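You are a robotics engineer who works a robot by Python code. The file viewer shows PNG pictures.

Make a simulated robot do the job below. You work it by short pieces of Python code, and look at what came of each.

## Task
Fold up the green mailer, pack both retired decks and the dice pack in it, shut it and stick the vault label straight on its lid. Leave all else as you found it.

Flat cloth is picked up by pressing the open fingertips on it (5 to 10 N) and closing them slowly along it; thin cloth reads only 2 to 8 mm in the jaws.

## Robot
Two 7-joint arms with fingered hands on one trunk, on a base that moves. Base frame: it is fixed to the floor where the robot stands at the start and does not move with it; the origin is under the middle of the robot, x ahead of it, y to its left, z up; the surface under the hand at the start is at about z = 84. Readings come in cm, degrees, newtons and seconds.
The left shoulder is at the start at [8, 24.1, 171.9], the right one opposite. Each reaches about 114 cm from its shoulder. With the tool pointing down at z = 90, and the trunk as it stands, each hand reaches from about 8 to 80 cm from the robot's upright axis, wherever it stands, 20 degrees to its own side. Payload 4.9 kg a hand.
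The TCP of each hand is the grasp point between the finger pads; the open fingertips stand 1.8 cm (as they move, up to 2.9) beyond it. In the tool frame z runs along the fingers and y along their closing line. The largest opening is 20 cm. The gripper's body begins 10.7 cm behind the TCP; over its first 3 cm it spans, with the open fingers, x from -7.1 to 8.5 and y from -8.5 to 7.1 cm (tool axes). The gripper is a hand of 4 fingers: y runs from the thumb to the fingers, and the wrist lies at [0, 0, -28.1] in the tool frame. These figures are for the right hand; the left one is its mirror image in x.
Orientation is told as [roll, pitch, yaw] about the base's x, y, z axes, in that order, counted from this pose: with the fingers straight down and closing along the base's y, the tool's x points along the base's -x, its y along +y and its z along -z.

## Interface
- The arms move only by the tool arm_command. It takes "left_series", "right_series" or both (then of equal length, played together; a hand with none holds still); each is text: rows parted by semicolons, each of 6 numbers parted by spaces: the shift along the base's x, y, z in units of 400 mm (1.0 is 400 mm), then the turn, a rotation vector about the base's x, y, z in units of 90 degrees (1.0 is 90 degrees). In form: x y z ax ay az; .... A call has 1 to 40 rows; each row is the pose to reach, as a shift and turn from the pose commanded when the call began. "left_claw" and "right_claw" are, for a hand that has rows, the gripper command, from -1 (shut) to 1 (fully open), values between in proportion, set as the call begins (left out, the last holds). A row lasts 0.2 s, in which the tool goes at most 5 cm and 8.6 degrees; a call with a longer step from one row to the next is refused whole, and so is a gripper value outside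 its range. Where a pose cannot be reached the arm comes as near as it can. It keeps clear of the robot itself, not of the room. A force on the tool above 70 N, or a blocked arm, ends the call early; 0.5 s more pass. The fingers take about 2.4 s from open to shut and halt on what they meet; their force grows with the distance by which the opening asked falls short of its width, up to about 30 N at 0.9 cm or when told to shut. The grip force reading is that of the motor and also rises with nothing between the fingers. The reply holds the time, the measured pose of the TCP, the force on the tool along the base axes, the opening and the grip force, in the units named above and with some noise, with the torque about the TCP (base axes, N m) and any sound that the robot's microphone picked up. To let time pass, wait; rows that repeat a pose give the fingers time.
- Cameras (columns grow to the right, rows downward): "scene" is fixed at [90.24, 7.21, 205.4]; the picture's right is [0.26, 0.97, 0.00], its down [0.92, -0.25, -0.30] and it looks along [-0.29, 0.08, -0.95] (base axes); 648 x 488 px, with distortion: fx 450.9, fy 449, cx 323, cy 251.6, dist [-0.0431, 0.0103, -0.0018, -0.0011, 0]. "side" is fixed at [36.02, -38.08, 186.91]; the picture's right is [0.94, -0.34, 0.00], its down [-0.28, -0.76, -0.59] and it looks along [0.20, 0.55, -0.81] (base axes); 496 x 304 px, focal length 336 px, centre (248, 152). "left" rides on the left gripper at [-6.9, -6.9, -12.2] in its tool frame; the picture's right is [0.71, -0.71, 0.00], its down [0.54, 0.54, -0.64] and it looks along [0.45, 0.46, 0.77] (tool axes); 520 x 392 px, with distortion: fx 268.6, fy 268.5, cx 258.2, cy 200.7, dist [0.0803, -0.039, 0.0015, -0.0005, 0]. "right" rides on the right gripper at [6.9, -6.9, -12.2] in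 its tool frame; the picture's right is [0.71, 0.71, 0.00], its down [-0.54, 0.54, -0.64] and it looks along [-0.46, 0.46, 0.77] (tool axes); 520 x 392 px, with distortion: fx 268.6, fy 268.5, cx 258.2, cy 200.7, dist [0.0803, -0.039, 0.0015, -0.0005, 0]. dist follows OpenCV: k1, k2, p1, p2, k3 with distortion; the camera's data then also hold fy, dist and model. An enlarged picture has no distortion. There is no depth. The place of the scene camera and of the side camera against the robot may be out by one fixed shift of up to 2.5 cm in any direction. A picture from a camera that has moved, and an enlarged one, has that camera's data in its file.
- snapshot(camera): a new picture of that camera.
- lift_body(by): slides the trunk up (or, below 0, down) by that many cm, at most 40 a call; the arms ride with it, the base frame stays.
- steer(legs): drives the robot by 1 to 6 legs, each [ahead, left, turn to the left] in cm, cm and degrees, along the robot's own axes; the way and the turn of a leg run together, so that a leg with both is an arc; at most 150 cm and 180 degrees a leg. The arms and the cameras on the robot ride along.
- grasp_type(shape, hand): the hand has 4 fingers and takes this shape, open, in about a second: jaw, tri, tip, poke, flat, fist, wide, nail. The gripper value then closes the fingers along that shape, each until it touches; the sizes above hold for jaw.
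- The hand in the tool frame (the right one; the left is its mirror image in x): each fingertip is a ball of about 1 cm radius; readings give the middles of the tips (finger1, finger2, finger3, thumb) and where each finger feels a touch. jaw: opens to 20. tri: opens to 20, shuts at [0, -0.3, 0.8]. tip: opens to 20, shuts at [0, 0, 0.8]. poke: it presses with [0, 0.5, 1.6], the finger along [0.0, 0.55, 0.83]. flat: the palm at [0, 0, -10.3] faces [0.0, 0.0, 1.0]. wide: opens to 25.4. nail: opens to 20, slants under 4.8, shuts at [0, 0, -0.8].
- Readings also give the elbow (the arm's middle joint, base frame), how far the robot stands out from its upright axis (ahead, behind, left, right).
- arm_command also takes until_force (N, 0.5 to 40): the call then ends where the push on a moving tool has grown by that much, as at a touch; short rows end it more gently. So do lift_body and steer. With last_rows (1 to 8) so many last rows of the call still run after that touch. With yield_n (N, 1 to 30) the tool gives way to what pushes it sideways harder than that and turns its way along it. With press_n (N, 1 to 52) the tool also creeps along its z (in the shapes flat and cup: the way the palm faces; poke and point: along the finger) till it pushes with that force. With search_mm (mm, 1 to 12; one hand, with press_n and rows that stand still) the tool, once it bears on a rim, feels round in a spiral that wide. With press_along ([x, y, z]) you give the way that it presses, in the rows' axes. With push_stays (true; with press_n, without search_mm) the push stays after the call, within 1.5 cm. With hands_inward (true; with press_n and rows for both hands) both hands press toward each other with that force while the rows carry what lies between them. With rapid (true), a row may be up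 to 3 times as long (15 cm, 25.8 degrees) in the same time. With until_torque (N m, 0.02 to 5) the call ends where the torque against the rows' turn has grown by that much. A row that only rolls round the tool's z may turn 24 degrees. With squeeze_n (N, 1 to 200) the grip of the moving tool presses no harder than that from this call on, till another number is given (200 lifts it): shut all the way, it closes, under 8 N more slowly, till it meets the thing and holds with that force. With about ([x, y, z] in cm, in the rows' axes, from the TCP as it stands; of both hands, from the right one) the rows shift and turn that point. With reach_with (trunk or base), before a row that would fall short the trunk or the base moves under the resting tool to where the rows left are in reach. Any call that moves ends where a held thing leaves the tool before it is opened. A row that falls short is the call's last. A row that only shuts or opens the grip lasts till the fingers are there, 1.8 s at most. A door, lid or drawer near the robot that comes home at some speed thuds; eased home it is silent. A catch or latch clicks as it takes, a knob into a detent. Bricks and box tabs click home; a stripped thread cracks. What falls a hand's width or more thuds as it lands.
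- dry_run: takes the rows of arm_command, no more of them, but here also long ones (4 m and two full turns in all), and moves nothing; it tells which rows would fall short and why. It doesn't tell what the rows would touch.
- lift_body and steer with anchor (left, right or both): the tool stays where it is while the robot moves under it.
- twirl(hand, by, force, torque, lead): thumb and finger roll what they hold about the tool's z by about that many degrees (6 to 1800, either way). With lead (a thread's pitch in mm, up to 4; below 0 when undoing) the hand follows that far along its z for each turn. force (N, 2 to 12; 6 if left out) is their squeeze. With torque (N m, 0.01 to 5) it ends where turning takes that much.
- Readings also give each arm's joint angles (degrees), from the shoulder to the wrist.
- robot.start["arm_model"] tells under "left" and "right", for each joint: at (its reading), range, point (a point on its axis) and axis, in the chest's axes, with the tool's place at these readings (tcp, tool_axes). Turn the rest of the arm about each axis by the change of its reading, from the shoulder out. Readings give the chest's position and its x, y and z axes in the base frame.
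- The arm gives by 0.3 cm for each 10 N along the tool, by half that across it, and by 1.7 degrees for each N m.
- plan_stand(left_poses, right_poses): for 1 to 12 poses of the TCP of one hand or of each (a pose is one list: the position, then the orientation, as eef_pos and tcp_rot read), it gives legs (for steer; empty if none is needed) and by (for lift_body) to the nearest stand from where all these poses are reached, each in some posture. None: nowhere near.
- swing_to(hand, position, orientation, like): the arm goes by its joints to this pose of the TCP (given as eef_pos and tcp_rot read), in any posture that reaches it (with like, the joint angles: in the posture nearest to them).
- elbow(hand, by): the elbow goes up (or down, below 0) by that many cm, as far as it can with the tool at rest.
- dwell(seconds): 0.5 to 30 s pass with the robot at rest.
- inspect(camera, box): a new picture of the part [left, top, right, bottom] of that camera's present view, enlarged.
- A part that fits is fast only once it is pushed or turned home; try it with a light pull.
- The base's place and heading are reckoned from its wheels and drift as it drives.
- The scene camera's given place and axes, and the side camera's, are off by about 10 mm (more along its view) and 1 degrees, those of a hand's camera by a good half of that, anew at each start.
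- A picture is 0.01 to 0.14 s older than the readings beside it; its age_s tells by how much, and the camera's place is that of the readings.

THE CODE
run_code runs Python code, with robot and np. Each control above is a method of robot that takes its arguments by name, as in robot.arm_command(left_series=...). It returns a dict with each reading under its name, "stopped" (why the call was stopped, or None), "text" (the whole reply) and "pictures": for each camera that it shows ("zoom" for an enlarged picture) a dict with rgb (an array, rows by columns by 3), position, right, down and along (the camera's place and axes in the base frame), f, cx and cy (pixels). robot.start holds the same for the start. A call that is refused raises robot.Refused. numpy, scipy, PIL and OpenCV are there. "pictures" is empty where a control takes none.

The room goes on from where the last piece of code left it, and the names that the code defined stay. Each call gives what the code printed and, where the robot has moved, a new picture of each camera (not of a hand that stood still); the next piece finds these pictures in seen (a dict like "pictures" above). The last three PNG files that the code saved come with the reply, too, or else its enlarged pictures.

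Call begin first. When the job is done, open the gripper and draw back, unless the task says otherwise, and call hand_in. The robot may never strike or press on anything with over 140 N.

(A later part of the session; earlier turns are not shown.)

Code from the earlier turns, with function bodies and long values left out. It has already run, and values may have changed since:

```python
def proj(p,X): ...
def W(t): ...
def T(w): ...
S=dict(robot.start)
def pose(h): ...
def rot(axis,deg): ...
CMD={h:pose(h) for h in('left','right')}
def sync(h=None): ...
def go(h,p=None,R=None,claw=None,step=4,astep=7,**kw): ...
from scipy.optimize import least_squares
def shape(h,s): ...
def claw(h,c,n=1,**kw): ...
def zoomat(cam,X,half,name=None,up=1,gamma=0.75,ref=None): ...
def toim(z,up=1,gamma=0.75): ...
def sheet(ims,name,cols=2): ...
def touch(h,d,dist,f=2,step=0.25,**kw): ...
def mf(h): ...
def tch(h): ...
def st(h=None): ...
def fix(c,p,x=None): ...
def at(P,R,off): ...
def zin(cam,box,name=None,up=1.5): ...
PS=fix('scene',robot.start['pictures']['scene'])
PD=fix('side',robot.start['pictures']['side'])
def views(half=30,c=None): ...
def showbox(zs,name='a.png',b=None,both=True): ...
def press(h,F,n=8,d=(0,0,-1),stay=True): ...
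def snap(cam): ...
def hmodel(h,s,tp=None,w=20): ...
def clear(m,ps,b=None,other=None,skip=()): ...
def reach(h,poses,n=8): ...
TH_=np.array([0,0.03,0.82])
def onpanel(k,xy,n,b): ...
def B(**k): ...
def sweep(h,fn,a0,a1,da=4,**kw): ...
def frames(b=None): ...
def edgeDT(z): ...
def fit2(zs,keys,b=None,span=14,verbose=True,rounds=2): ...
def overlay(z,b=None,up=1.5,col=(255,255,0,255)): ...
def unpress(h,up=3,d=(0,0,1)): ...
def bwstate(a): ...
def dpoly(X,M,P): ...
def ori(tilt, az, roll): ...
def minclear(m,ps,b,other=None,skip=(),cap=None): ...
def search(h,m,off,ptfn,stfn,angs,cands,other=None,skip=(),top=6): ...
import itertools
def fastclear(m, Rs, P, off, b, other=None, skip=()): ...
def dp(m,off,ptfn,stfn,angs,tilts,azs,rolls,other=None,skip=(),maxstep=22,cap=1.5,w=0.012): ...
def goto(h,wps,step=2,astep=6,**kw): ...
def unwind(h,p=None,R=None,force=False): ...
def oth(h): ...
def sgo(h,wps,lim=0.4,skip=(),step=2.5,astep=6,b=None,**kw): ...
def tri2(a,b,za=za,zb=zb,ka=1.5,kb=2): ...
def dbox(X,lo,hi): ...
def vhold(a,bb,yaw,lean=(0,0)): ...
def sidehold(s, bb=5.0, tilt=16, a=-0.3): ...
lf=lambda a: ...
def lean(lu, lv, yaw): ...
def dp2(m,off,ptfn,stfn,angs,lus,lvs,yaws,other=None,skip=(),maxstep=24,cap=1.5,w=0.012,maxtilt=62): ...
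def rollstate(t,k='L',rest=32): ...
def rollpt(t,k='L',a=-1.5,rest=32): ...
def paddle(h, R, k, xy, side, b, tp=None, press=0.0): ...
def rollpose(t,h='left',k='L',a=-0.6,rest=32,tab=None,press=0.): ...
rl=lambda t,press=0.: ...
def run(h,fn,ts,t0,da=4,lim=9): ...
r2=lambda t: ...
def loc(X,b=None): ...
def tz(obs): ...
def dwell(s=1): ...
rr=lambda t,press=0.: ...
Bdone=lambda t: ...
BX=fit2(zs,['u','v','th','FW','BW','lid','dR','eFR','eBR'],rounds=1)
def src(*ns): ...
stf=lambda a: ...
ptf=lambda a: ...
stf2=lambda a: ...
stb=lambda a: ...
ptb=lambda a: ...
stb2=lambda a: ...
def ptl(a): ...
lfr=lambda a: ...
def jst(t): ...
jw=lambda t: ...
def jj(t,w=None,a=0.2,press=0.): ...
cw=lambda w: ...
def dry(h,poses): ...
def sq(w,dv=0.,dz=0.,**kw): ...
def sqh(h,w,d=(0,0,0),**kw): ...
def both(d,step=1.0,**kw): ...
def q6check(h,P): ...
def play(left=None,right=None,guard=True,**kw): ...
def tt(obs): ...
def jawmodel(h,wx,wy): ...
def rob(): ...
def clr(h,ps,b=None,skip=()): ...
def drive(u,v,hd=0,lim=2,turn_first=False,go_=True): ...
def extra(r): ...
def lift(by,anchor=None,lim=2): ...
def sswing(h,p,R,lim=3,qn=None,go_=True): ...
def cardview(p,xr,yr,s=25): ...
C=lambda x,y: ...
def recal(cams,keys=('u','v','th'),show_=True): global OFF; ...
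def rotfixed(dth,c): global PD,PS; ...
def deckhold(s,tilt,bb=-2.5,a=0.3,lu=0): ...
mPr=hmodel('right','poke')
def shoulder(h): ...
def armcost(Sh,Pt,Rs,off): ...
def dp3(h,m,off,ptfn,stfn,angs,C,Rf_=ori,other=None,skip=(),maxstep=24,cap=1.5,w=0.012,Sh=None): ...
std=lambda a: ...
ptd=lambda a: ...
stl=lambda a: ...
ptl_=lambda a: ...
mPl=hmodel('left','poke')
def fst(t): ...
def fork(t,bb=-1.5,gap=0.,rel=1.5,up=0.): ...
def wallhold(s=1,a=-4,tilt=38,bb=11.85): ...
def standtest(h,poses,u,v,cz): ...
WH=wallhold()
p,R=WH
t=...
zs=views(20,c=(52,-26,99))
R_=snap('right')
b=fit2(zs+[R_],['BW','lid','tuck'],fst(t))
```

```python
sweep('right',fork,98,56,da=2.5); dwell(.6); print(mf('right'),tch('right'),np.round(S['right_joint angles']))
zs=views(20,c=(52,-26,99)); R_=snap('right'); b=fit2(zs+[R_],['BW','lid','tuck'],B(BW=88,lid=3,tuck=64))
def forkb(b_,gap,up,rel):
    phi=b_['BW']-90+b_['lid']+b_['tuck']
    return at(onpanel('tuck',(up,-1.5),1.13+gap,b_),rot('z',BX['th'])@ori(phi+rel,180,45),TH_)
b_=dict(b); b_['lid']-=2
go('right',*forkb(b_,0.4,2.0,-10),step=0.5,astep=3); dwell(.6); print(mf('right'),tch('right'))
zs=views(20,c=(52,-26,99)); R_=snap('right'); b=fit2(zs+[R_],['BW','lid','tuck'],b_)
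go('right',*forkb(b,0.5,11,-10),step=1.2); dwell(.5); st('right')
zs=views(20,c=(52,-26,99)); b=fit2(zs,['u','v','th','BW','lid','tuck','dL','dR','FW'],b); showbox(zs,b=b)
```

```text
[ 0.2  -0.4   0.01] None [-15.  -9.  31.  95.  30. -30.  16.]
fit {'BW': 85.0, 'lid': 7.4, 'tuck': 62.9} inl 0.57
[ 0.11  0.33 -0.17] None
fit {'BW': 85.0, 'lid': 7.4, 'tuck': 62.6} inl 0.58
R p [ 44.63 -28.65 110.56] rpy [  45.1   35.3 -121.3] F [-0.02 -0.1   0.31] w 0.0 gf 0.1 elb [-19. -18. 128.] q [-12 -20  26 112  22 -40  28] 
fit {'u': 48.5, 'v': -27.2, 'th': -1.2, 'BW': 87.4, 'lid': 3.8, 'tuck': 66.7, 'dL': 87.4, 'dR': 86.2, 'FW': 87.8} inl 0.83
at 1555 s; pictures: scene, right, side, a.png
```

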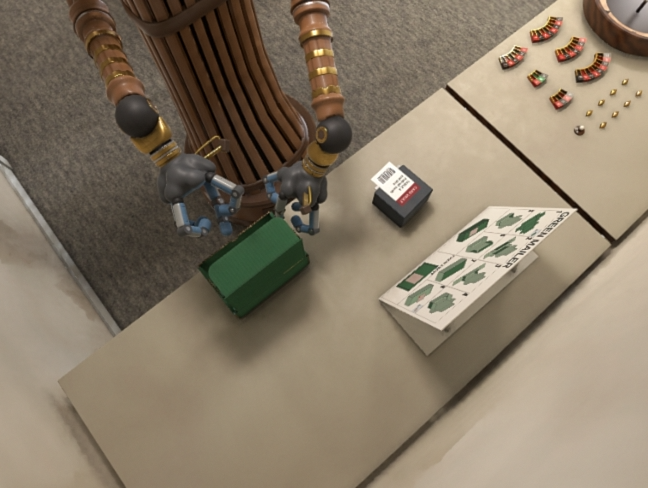

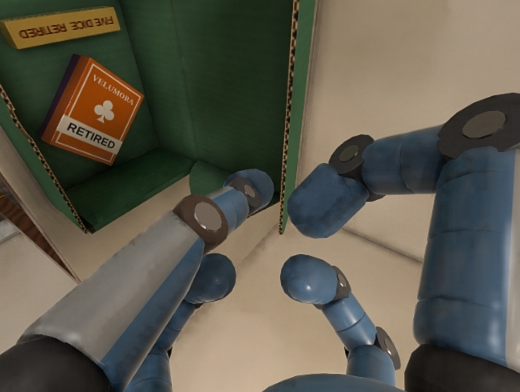

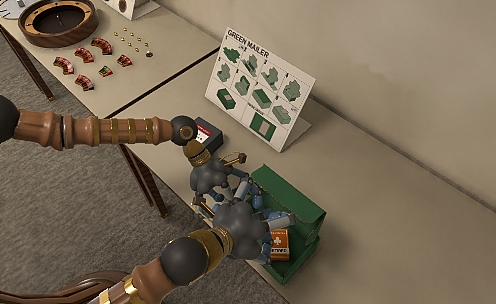

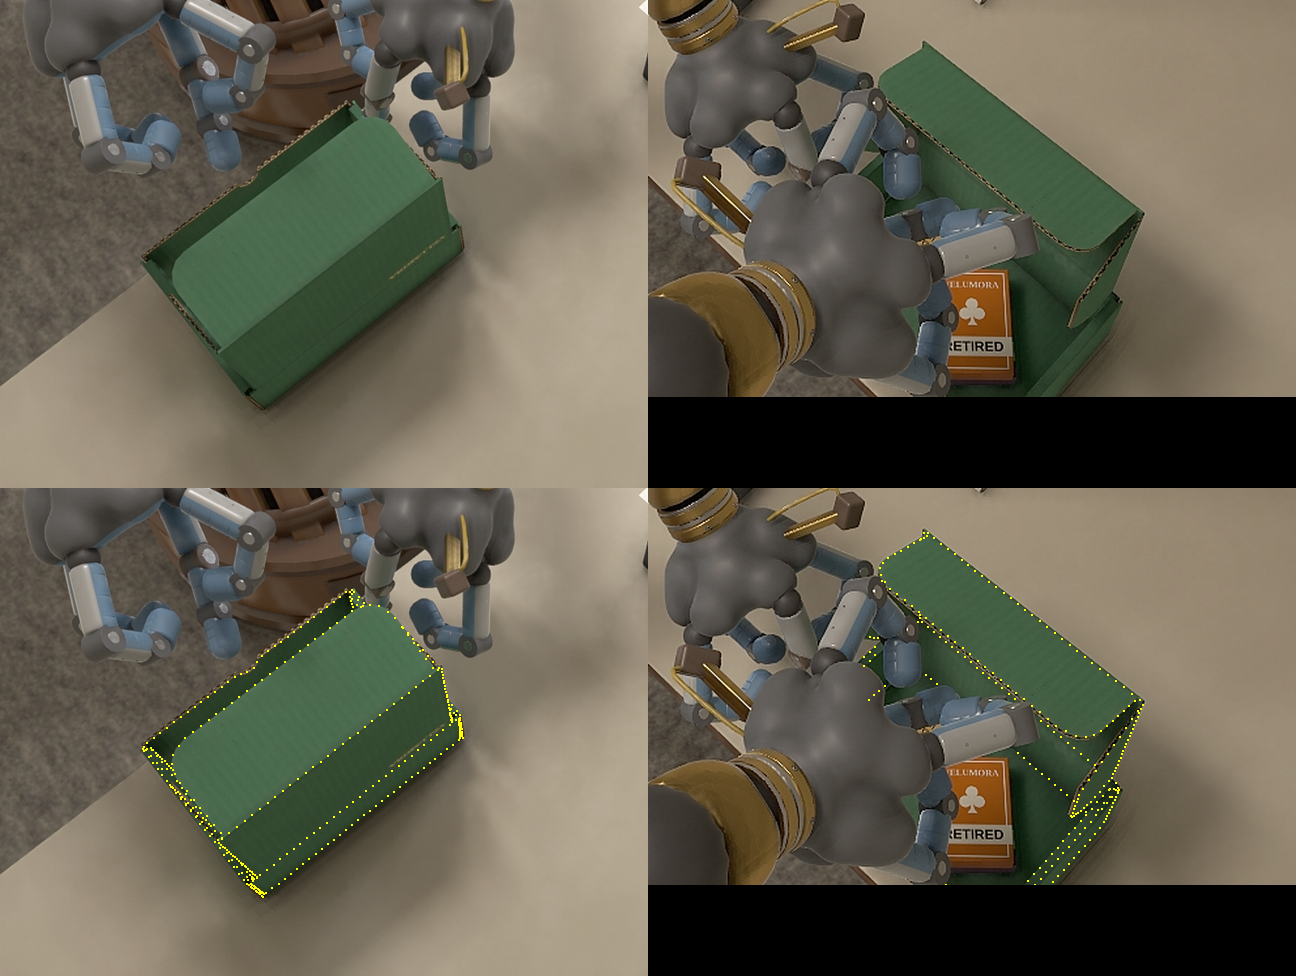

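```python
BX.update(b); BX['tuck']=65
def lst(al,tk=None,bw=None):
    bw=np.interp(al,[80,89],[92.3,BX['BW']]) if bw is None else bw
    return B(BW=bw,lid=180-al-bw,tuck=BX['tuck'] if tk is None else tk,dL=88.5,dR=88.5)
ptk=lambda al:onpanel('lid',(13.2,-2.0),-1.13,lst(al))
stk=lambda al:lst(min(al,89))
oL=oth('right')
C_=[c for c in itertools.product(range(-40,21,10),range(-50,1,10),range(-225,46,15)) if np.hypot(c[0],c[1])<=55]
angs=[96,88,76,64,52,42,34]
fl=dp3('right',mPr,TH_,ptk,stk,angs,C_,Rf_=lean,other=oL,skip=[('lid','thT')],cap=1.2,maxstep=22)
reach('right',[fl(a) for a in angs],7)
for a in angs: print(a,{k:v for k,v in clear(mPr,fl(a),stk(a),oL,[('lid','thT')]).items() if v[0]<1.5 or (k=='hand' and v[0]<6)},{k:v for k,v in clear(mPl,pose('left'),stk(a)).items() if v[0]<1.5 and k in('dL','lid','tuck')})
```

```text
96 (10, 0, 45) (1.3, 'tuck', 'f2d')
88 (10, 0, 45) (0.4, 'lid', 'thd')
76 (10, 0, 45) (0.5, 'lid', 'thd')
64 (10, 0, 45) (0.6, 'lid', 'thd')
52 (10, 0, 45) (0.7, 'lid', 'thd')
42 (10, 0, 45) (0.8, 'lid', 'thd')
34 (10, 0, 45) (0.8, 'lid', 'thd')
right (row,err,q4,q6,q7,col,elbow v) [(0, np.float64(5.6), 63, -63, 170, 52, -6), (1, np.float64(4.5), 65, -63, 170, 51, -5), (2, np.float64(2.6), 68, -64, 170, 51, -4), (3, np.float64(1.3), 70, -64, 170, 50, -3), (4, np.float64(0.4), 72, -66, 170, 48, -1), (5, np.float64(0.2), 73, -70, 170, 45, 0), (6, np.float64(0.1), 74, -71, 170, 44, 0)]
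96 {'tuck': (1.3, 'f2d')} {}
88 {'lid': (0.4, 'thd'), 'tuck': (0.6, 'thd')} {}
76 {'lid': (0.5, 'thd'), 'tuck': (0.8, 'thd')} {}
64 {'lid': (0.6, 'thd'), 'tuck': (0.8, 'thT')} {'dL': (0.7, 'thm')}
52 {'lid': (0.7, 'thd'), 'tuck': (0.8, 'thT')} {'dL': (0.2, 'thd')}
42 {'lid': (0.8, 'thd'), 'tuck': (0.8, 'thT')} {'dL': (0.1, 'thT')}
34 {'lid': (0.8, 'thd'), 'tuck': (0.8, 'thT')} {'lid': (1.3, 'thm'), 'dL': (0.1, 'thT')}
at 1555 s; pictures: none, as the robot has not moved
```

```python
from scipy.optimize import brentq
BB=-2.2
def vpose(b_,sl,tilt,w):
    # rear pair on the lid's outer face, sl from the tuck crease
    Pr=onpanel('lid',(14.75-sl,BB),-1.13,b_); R=rot('z',BX['th'])@lean(-tilt,0,-45); r=w/2+.97
    return at(Pr,R,np.array([-r/2,r/2,.78]))
def vsolve(b_,st_,w):
    D=(w/2+.97)*2**.5; Pf=onpanel('tuck',(st_,BB),-1.13,b_)
    f=lambda sl:np.linalg.norm(onpanel('lid',(14.75-sl,BB),-1.13,b_)-Pf)-D
    sl=brentq(f,0,9); d=onpanel('lid',(14.75-sl,BB),-1.13,b_)-Pf
    return sl,np.degrees(np.arctan2(d[2],np.hypot(d[0],d[1])))
def vp(al,tk,bw=None,st_=5.4,w=8.6):
    b_=lst(al,tk,bw); sl,tl=vsolve(b_,st_,w); return vpose(b_,sl,tl,w)
SKV=[('lid','f2T'),('lid','f3T'),('tuck','f1T'),('tuck','thT')]
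def chk(ps,b_,w,tag):
    print(tag,ps[0].round(1),{k:v for k,v in clear(hmodel('right','jaw',w=w),ps,b_,oth('right'),SKV).items() if v[0]<1.5 or (k=='hand' and v[0]<6)})
for al in(97,89,75,62,50):
    chk(vpose(lst(al),1.6,np.interp(al,[50,90],[-3,0]),14),lst(min(al,89)),14,al)
for al,tk in((50,60),(50,65),(46,80),(42,95),(37,107),(30,107),(26,107)):
    b_=lst(al,tk); sl,tl=vsolve(b_,5.4,8.6); chk(vp(al,tk),lst(al,max(tk,65)),8.6,(al,tk,round(sl,1),round(tl),loc(onpanel('tuck',(7.5,0),-.135,b_)).round(2)))
print('FW top inner',loc(onpanel('FW',(8,5),.135,BX)).round(2))
PV=[vpose(lst(97),1.6,0,14),vpose(lst(50),1.6,-3,14),vp(42,95),vp(26,107),vpose(lst(0),3,10,12)]
standtest('right',PV,*rob()[:2],S['chest position'][2])
```

```text
97 [ 53.4 -29.5 105.9] {'tuck': (0.8, 'f1m')}
89 [ 51.6 -29.4 106.1] {'lid': (0.1, 'f3d'), 'tuck': (0.3, 'f3d')}
75 [ 47.7 -29.4 106.1] {'lid': (0.3, 'f3d'), 'tuck': (0.5, 'f3d')}
62 [ 44.9 -29.3 105.3] {'lid': (0.5, 'f3d'), 'tuck': (0.7, 'f3d')}
50 [ 42.5 -29.2 104. ] {'lid': (0.6, 'f3d'), 'tuck': (0.8, 'f2T')}
(50, 60, 1.6, -5, array([-9.69, -0.  , 18.17])) [ 44.4 -29.3 104.1] {'lid': (0.7, 'f2d'), 'tuck': (0.8, 'f2T')}
(50, 65, 1.7, -2, array([-9.56, -0.  , 17.53])) [ 44.4 -29.3 103.8] {'lid': (0.7, 'f3d'), 'tuck': (0.7, 'f1d')}
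(46, 80, 2.0, 11, array([-9.34, -0.  , 14.57])) [ 43.8 -29.3 102.2] {'lid': (0.6, 'f3d'), 'tuck': (0.8, 'f1d')}
(42, 95, 2.8, 20, array([-8.39, -0.  , 12.  ])) [ 43.8 -29.3 100.4] {'lid': (0.6, 'f2d'), 'tuck': (0.8, 'f1d')}
(37, 107, 3.9, 26, array([-7.27, -0.  ,  9.92])) [ 44.  -29.3  98.7] {'lid': (0.6, 'f2d'), 'tuck': (0.7, 'f1d')}
(30, 107, 3.9, 33, array([-7.4 , -0.  ,  8.14])) [ 43.3 -29.3  97.2] {'FW': (1.3, 'f1T'), 'lid': (0.6, 'f2d'), 'tuck': (0.7, 'f1d')}
(26, 107, 3.9, 37, array([-7.37, -0.  ,  7.12])) [ 43.  -29.3  96.3] {'FW': (0.2, 'f1T'), 'lid': (0.6, 'f2d'), 'tuck': (0.7, 'f1d')}
FW top inner [-7.69 -5.    8.  ]
right (np.float64(-15.916669447275126), np.float64(9.783293602165813), 171.36) [(0.0, 19, 23, 74, -98, -55), (0.0, 21, 11, 89, -103, -58), (0.0, 21, -1, 97, -76, -63), (0.0, 22, -9, 94, -51, -73), (0.0, 21, 0, 88, -78, -63)]
at 1555 s; pictures: none, as the robot has not moved
```

```python
Rj=lambda t:rot('z',BX['th'])@lean(-t,0,-45)
sgo('right',[(np.array([40,-33,114.]),None)],step=2)
sswing('right',(41,-36,118),Rj(28),qn=np.array([20,0,0,100,0,-80,-60.]))
print(minclear(hmodel('right','jaw',w=20),CMD['right'],BX,oth('right')))
shape('right','jaw'); sync('right'); claw('right',cw(14),n=2); print(S['right_fingertips'])
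p,R=vpose(lst(97),1.6,0,14)
sgo('right',[(np.array([46,p[1],114.]),Rj(25)),(np.array([53,p[1],111.]),Rj(18)),(np.array([53.6,p[1],107.5]),Rj(8)),(p,R)],lim=0.4,step=1.5)
st()
zs=views(20,c=(52,-26,99)); b=fit2(zs,['u','v','th','BW','lid','tuck']); showbox(zs,b=b)
```

```text
swing right [ 25.  -1.   5. 120.  13. -94. -70.] err 0.01 clear (6.9, 'tuck', 'thT') elbow v -20
[]
R p [ 40.93 -35.93 117.88] rpy [ 20.7 -19.5 -49.7] F [-0.36  0.17 -0.8 ] w 0.0 gf 0.0 elb [ -5. -16. 127.] q [ 20  -1  11 120  14 -94 -71] 
(9.8, 'tuck', 'f2T')
[[7.91, 0.02, 0.79], [-0.04, 7.84, 0.77], [-7.84, 0.02, 0.77], [0.0, -7.95, 0.76]]
L p [ 45.02 -14.77  93.68] rpy [-38.4   0.   -1.1] F [-1.18  2.2  15.7 ] w 0.01 gf 0.2 elb [ 12.  22. 133.] q [-31  26   2  46  39 -58 101] {'th': [44.8, -15.7, 92.28]}
R p [ 53.66 -29.53 105.96] rpy [  0.1   0.2 -46.1] F [ 0.22  0.23 -0.2 ] w 13.94 gf 0.1 elb [ 13. -20. 132.] q [ 16  23  -3  76   1 -99 -57] 
fit {'u': 48.5, 'v': -27.2, 'th': -1.1, 'BW': 87.6, 'lid': 3.4, 'tuck': 68.3} inl 0.79
at 1566 s; pictures: scene, right, side, a.png
```

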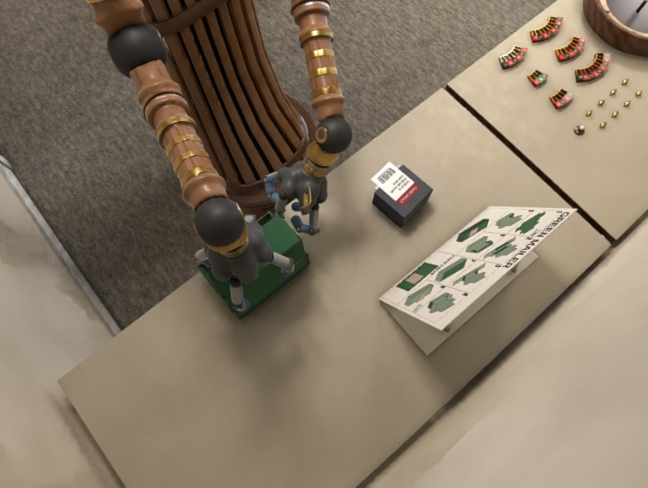

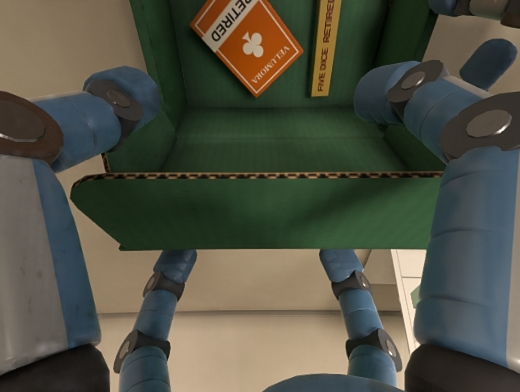

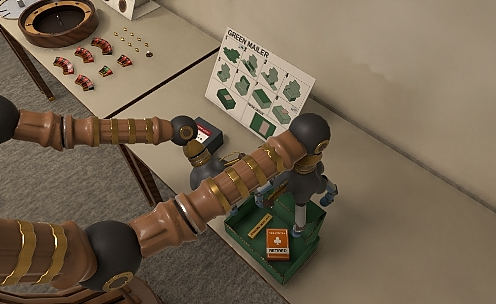

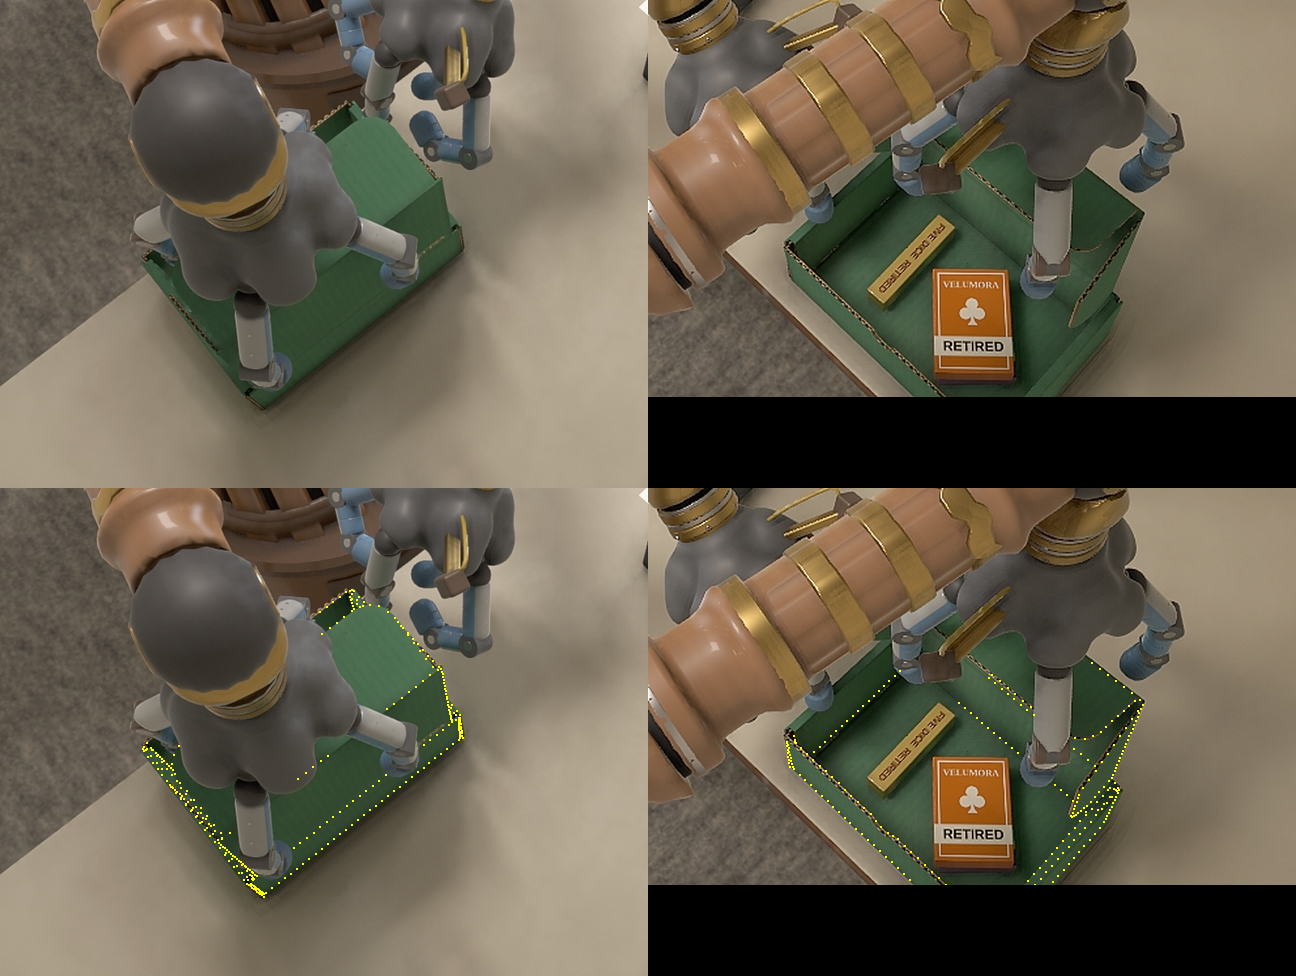

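```python
f1_=lambda al:vpose(lst(al),1.6,np.interp(al,[50,90],[-1,0]),14)
t=run('right',f1_,[86,78,72,66,60,55],97,da=2.5,lim=5)
zs=views(20,c=(50,-26,97)); b=fit2(zs,['u','v','th','BW','lid','tuck','dL','dR'],lst(t)); showbox(zs,b=b)
```

```text
86 [ 0.17 -0.2   0.02] 0.26 None [-0.45  0.72 15.34]
78 [ 1.27 -0.15 -0.15] 1.28 {'f2': [53.48, -23.76, 105.11], 'f3': [53.22, -35.11, 104.99]} [-1.14  0.62 15.29]
72 [ 1.72  0.   -0.1 ] 1.73 {'f2': [51.95, -23.8, 104.7], 'f3': [51.72, -35.12, 104.68]} [-0.63  0.64 15.63]
66 [ 2.13 -0.9  -0.06] 2.31 {'f2': [50.68, -23.72, 104.46], 'f3': [50.5, -34.99, 104.44]} [-0.86  0.68 15.09]
60 [1.52 0.03 0.75] 1.69 {'f2': [49.75, -23.79, 103.64], 'f3': [49.28, -35.1, 103.66]} [-0.87  1.13 15.41]
55 [1.76 0.2  0.02] 1.77 {'f2': [48.6, -23.84, 103.27], 'f3': [48.37, -35.1, 103.1]} [-0.86  0.47 15.19]
fit {'u': 48.4, 'v': -27.2, 'th': -1.5, 'BW': 90.5, 'lid': 34.4, 'tuck': 67.9, 'dL': 78.5, 'dR': 86.4} inl 0.84
at 1576 s; pictures: scene, right, side, a.png
```

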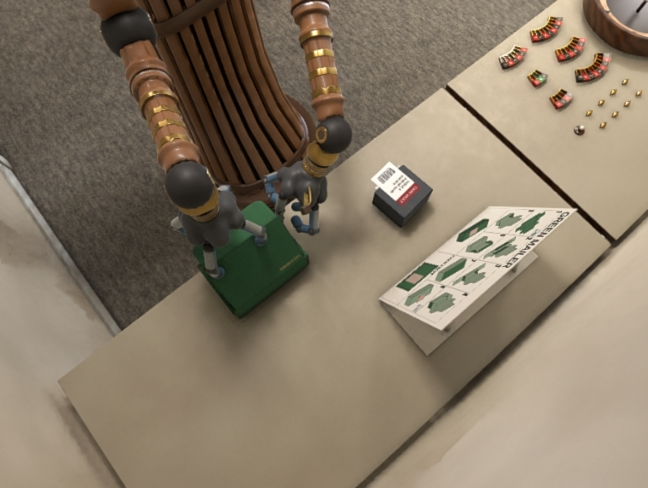

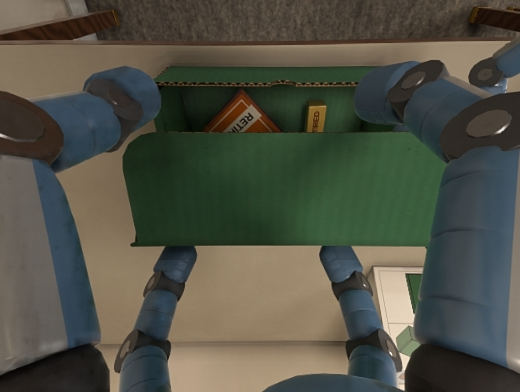

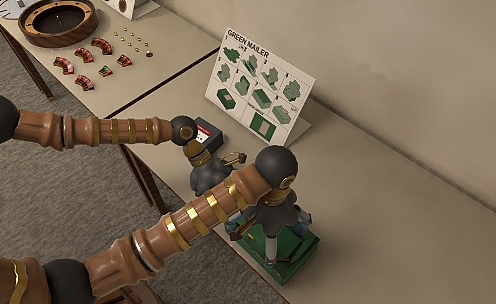

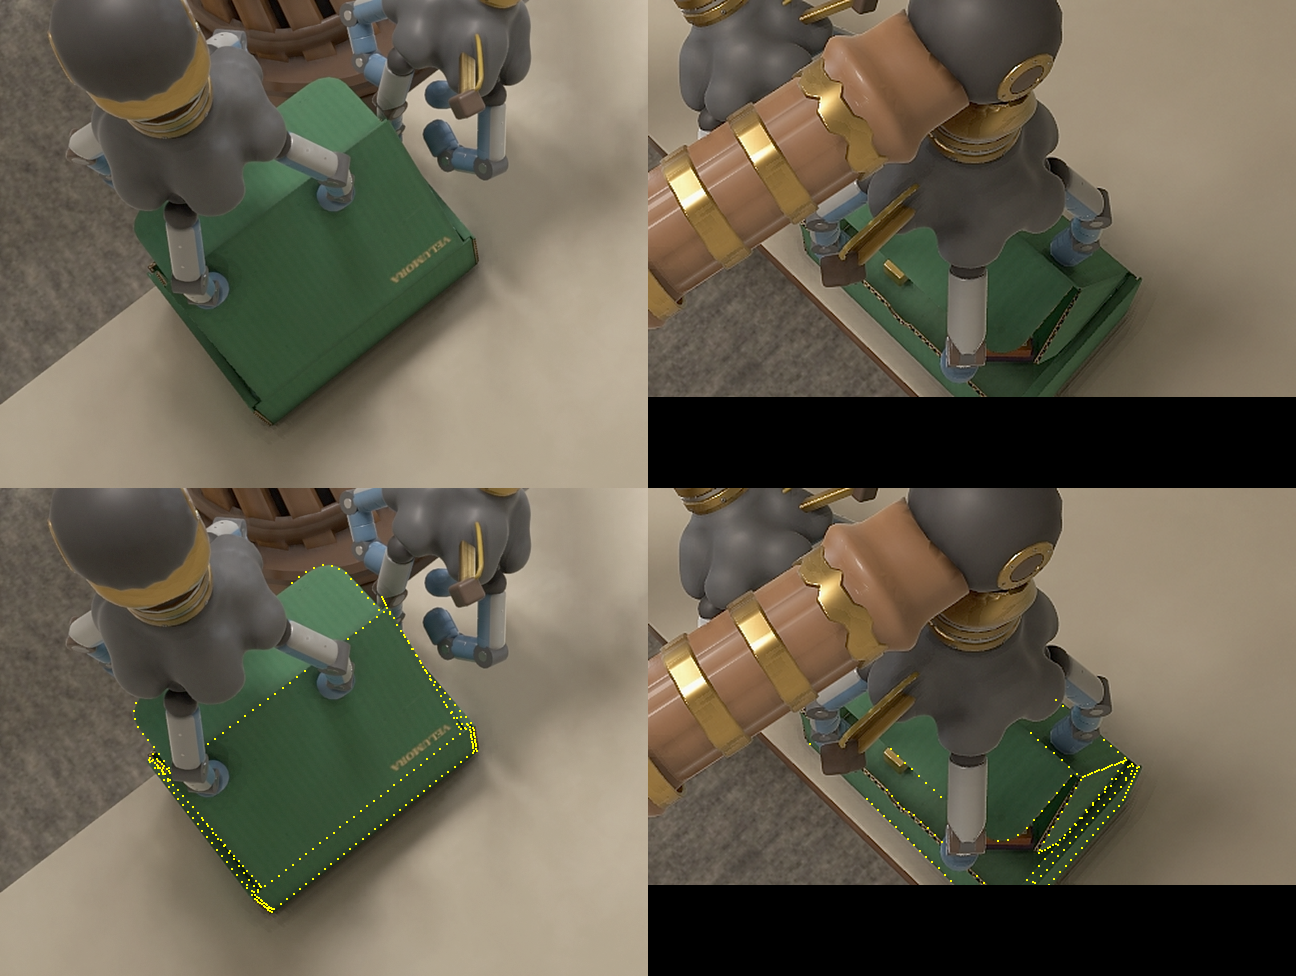

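```python
L=snap('left'); zr=fix('side',zoomat('side',(50,-38,94),7,ref=PD)); zl=fix('scene',zoomat('scene',(51,-16,94),7,ref=PS))
bb_=dict(b,dL=88,dR=88)
sheet([toim(L,1.25),toim(zr,1.3),overlay(L,bb_,1.25),toim(zl,1)],'a.png',2); st('left')
```

```text
L p [ 45.02 -14.79  93.68] rpy [-38.4  -0.1  -1.1] F [-0.86  0.47 15.19] w 0.01 gf 0.1 elb [ 12.  22. 133.] q [-31  26   2  45  39 -58 101] {'th': [44.84, -15.66, 92.24]}
at 1576 s; pictures: a.png
```

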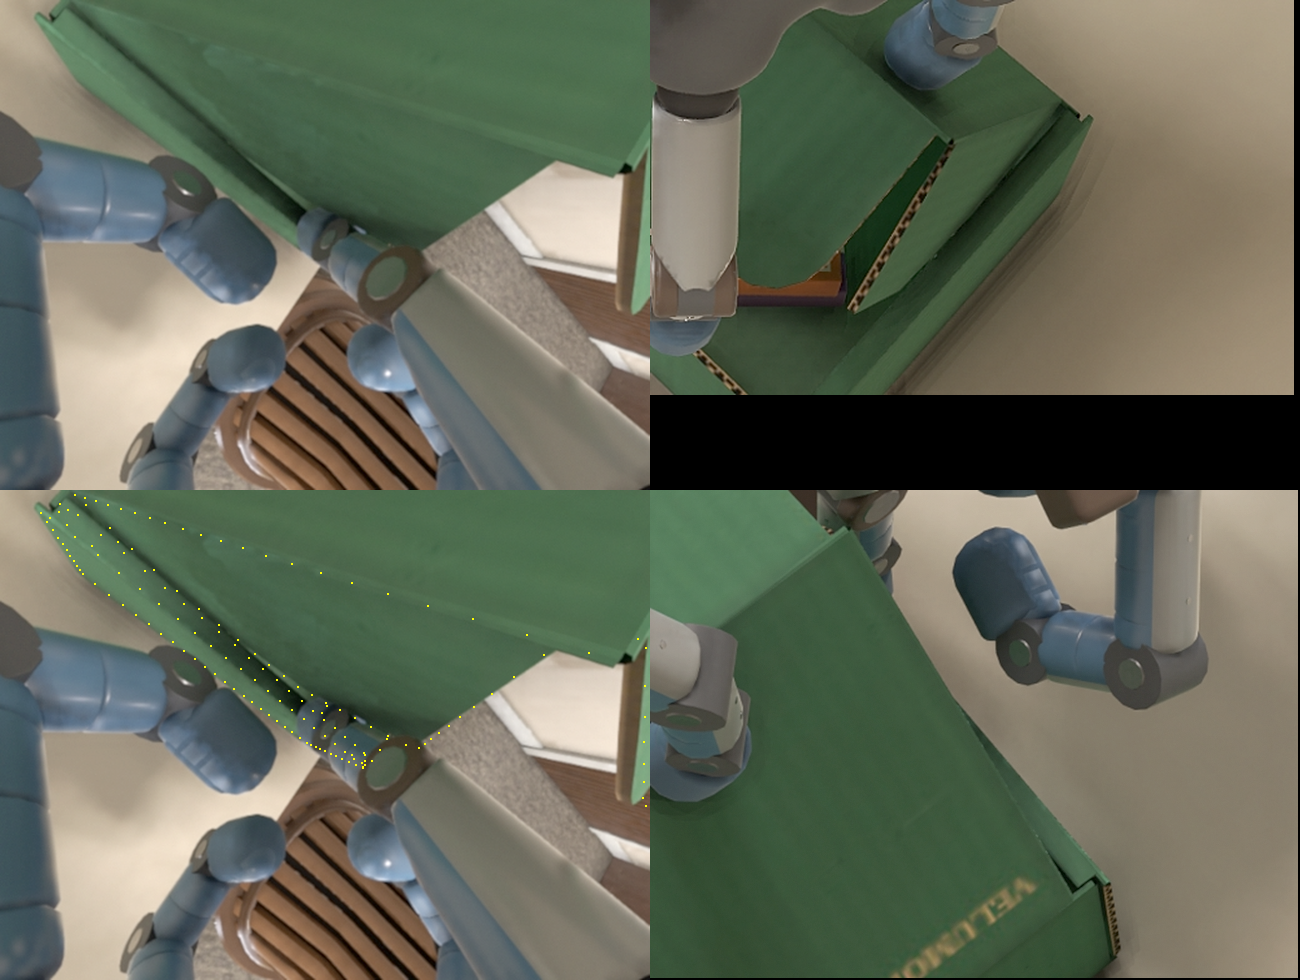

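```python
BX.update(u=48.45,v=-27.2,th=-1.3)
BW_=91.0
t=run('right',lambda al:vpose(lst(al,bw=BW_),1.6,-1,14),[51],55,da=2,lim=5)
for w in(13,12,11,10.1,9.3,8.6):
    play(right=[vpose(lst(51,bw=BW_),1.6,np.interp(w,[8.6,14],[-4,-1]),w)]*2,rc=cw(w))
dwell(.6); print(mf('right').round(1),tch('right'),S['right_gripper_width'])
KP=np.array([(0,51,62),(1,47,78),(2,43,92),(3,39,102),(4,36,106)])
f2_=lambda s:vp(np.interp(s,KP[:,0],KP[:,1]),np.interp(s,KP[:,0],KP[:,2]),BW_)
s=run('right',f2_,[0.5,1,1.5,2,2.5],0,da=0.2,lim=8)
zs=views(20,c=(50,-26,97)); R_=snap('right'); b=fit2(zs+[R_],['BW','lid','tuck'],lst(41,97,BW_)); showbox([zs[0],R_],b=b)
```

```text
51 [1.29 0.37 0.81] 1.57 {'f2': [48.12, -23.49, 102.52], 'f3': [47.59, -34.95, 102.61]} [-0.51  0.4  15.19]
[ 1.  -0.2  0.8] {'f2': [48.08, -25.3, 101.95], 'f3': [47.84, -33.62, 101.96]} 8.61
0.5 [0.6  0.12 0.71] 0.93 {'f2': [47.71, -25.29, 101.63]} [-0.76  1.99 15.35]
1 [-0.74  0.25  1.34] 1.55 {'f1': [41.29, -25.11, 100.2]} [-0.79  2.3  14.94]
1.5 [-1.06  0.15  1.61] 1.93 {'f1': [41.39, -25.09, 99.24]} [-0.39  2.33 14.98]
2 [-1.25  0.63  1.52] 2.07 {'f1': [41.35, -25.25, 98.08]} [-0.31  0.77 14.61]
2.5 [-1.91  0.4   1.48] 2.45 {'f1': [41.72, -25.24, 97.12]} [-0.45  0.84 15.3 ]
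fit {'BW': 90.5, 'lid': 49.0, 'tuck': 96.8} inl 0.76
at 1592 s; pictures: scene, right, side, a.png
```

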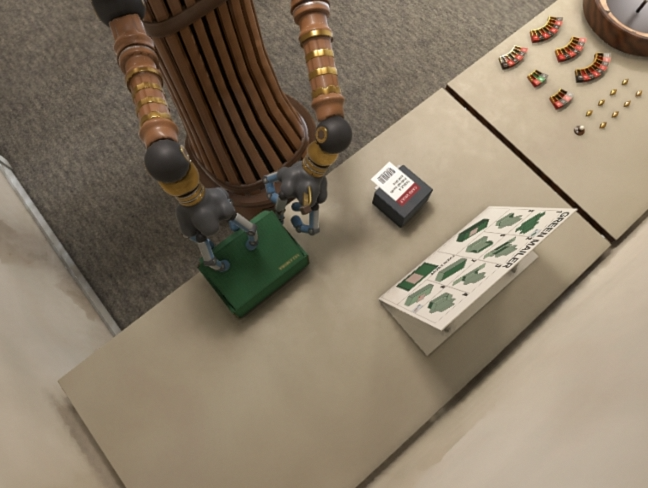

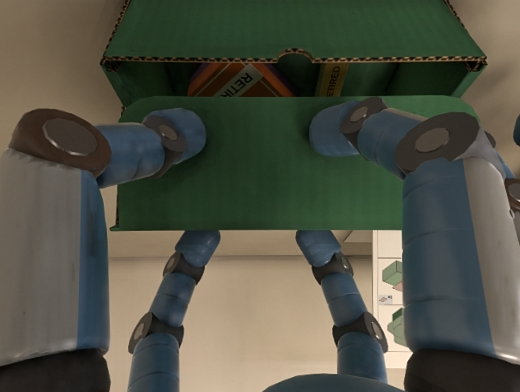

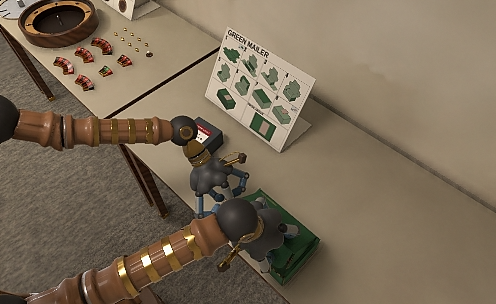

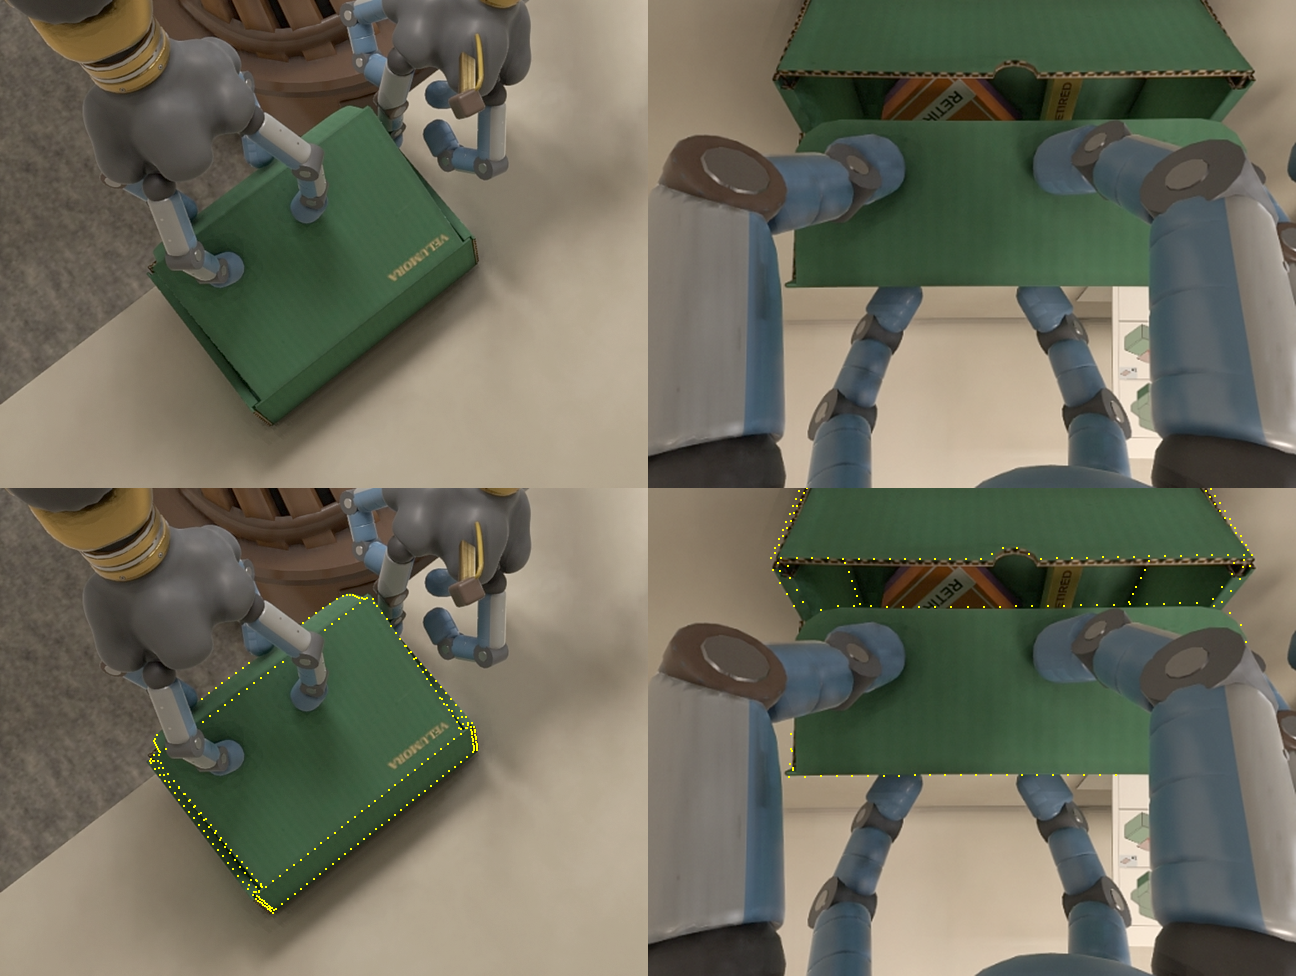

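```python
BW_=90.5
for tk in(102,104,105,106): print(tk,[loc(onpanel('tuck',(7.5,0),-.135,lst(al,tk,BW_))).round(2)[[0,2]].tolist() for al in(33,30,27)])
KP=np.array([(2.5,41,97),(3.2,38,102),(4,35,105),(5,32,105),(6,26,105)])
s=run('right',f2_,[3.2,4,5],2.5,da=0.2,lim=8)
zs=views(20,c=(50,-26,97)); R_=snap('right'); b=fit2(zs+[R_],['BW','lid','tuck','FW'],lst(32,105,BW_))
print('tip',loc(onpanel('tuck',(7.5,0),-.135,b)).round(2),'FW top inner',loc(onpanel('FW',(8,5),.135,b)).round(2))
z=zin('right',(60,0,460,200)); sheet([toim(z,2),overlay(z,b,2)],'a.png',1)
```

```text
102 [[-7.73, 9.13], [-7.77, 8.33], [-7.76, 7.54]]
104 [[-7.49, 9.04], [-7.52, 8.25], [-7.51, 7.47]]
105 [[-7.37, 8.99], [-7.4, 8.22], [-7.38, 7.44]]
106 [[-7.24, 8.95], [-7.27, 8.18], [-7.26, 7.41]]
3.2 [-2.18 -0.12  1.48] 2.64 {'f1': [41.84, -25.22, 96.18]} [-0.33  0.6  15.3 ]
4 [-1.93  0.48  1.42] 2.44 {'f1': [41.71, -24.94, 95.3]} [-0.64  0.97 15.04]
5 [-1.42  0.69  1.88] 2.46 {'f1': [41.71, -25.21, 94.42], 'f2': [47.1, -25.5, 98.02], 'f3': [46.81, -33.23, 98.01]} [-0.34  0.76 14.66]
fit {'BW': 90.5, 'lid': 56.8, 'tuck': 98.9, 'FW': 87.4} inl 0.78
tip [-8.12 -0.    9.2 ] FW top inner [-7.75 -5.    8.  ]
at 1597 s; pictures: scene, right, side, a.png
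```

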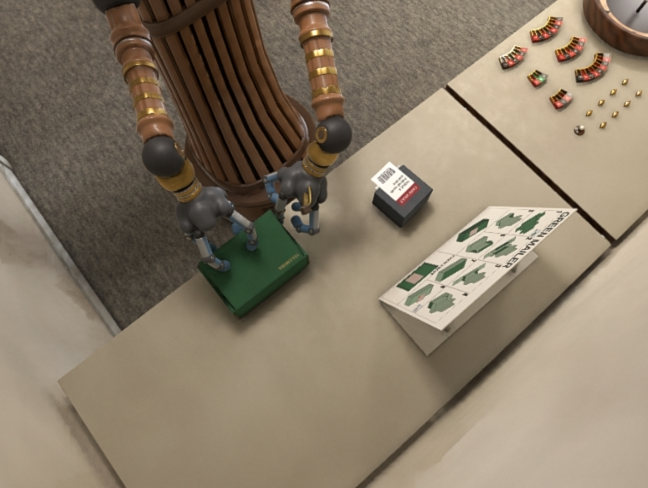

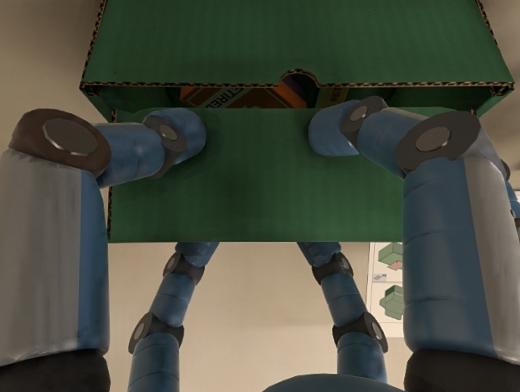

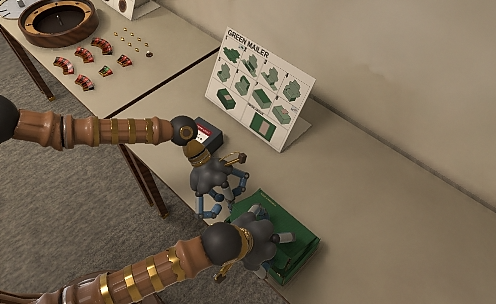

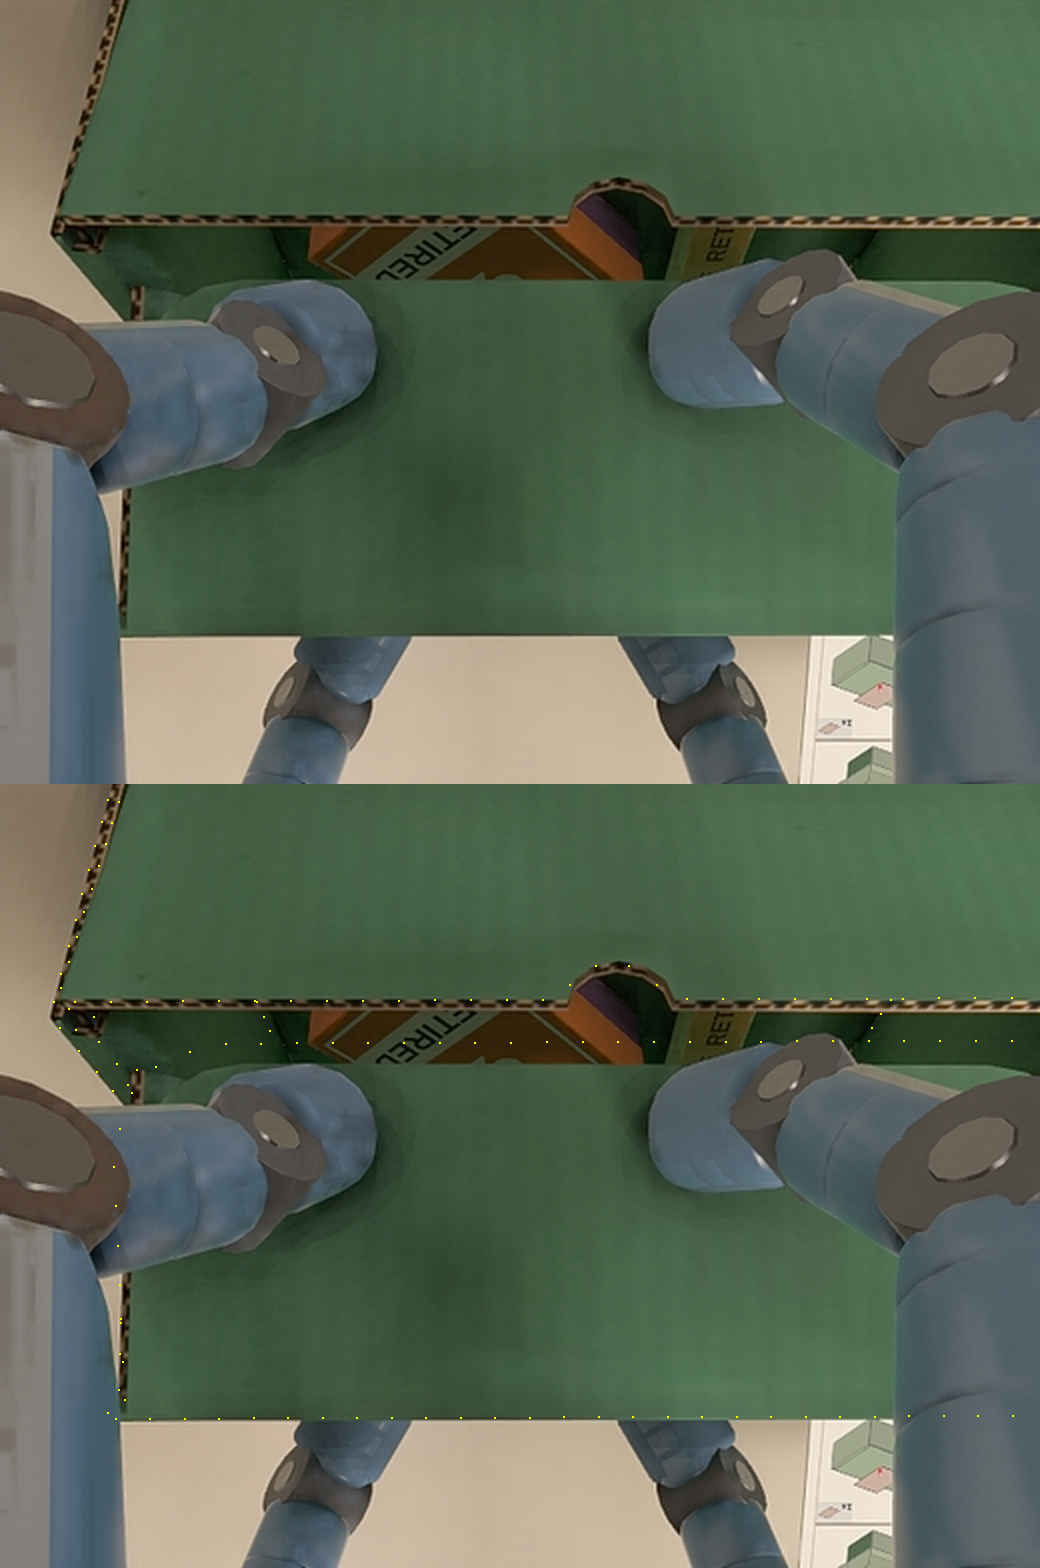

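```python
def rowof(z,b_,k,xy,n): return proj(z,W(onpanel(k,xy,n,b_)))[1]
for bw in(88,90.5,92):
    def res(x):
        b_=lst(x[0],x[1],bw)
        return [rowof(z,b_,'tuck',(7.5,-2),-.135)-139.8, rowof(z,b_,'tuck',(-.1,-2),-.135)-317.7]
    s_=least_squares(res,[32,105]); b_=lst(*s_.x,bw)
    Fk=frames(b_); pf=np.array(tch('right')['f1']); 
    print(bw,s_.x.round(1),'tip',loc(onpanel('tuck',(7.5,0),-.135,b_)).round(2),'f1 in tuck frame',((pf-Fk['tuck'][:3,3])@Fk['tuck'][:3,:3]).round(2),'f2 in lid frame',((np.array(tch('right')['f2'])-Fk['lid'][:3,3])@Fk['lid'][:3,:3]).round(2))
print(rowof(z,b,'FW',(8,3),.135),rowof(z,b,'FW',(8,3),-.135),'seen',227/2,214/2)
```

```text
88 [ 32.1 107.1] tip [-6.76 -0.    8.68] f1 in tuck frame [ 5.95  1.84 -0.57] f2 in lid frame [10.89  1.67 -0.06]
90.5 [ 32.4 110.1] tip [-6.73 -0.    8.66] f1 in tuck frame [ 5.92  1.84 -0.53] f2 in lid frame [10.59  1.67 -0.19]
92 [ 32.6 111.8] tip [-6.73 -0.    8.66] f1 in tuck frame [ 5.91  1.84 -0.5 ] f2 in lid frame [10.42  1.67 -0.27]
110.41368412479241 105.27979136372005 seen 113.5 107.0
at 1597 s; pictures: none, as the robot has not moved
```

```python
KP=np.array([(5,32,105),(5.5,29,104),(6,26.3,103.5)])
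s=run('right',f2_,[5.5,6],5,da=0.12,lim=6)
z=zin('right',(60,0,460,200)); zs=views(16,c=(47,-26,95)); sheet([toim(z,1.25),toim(zs[0],1)],'a.png',2)
```

```text
5.5 [-0.68 -0.58  1.9 ] 2.1 {'f1': [41.5, -25.07, 94.0], 'f2': [46.84, -25.23, 97.66]} [-0.1   0.6  14.31]
6 [-1.01  0.41  0.6 ] 1.25 {'f1': [41.48, -25.2, 93.13], 'f2': [46.45, -25.4, 97.22]} [-0.42  0.54 14.55]
at 1601 s; pictures: scene, right, side, a.png
```

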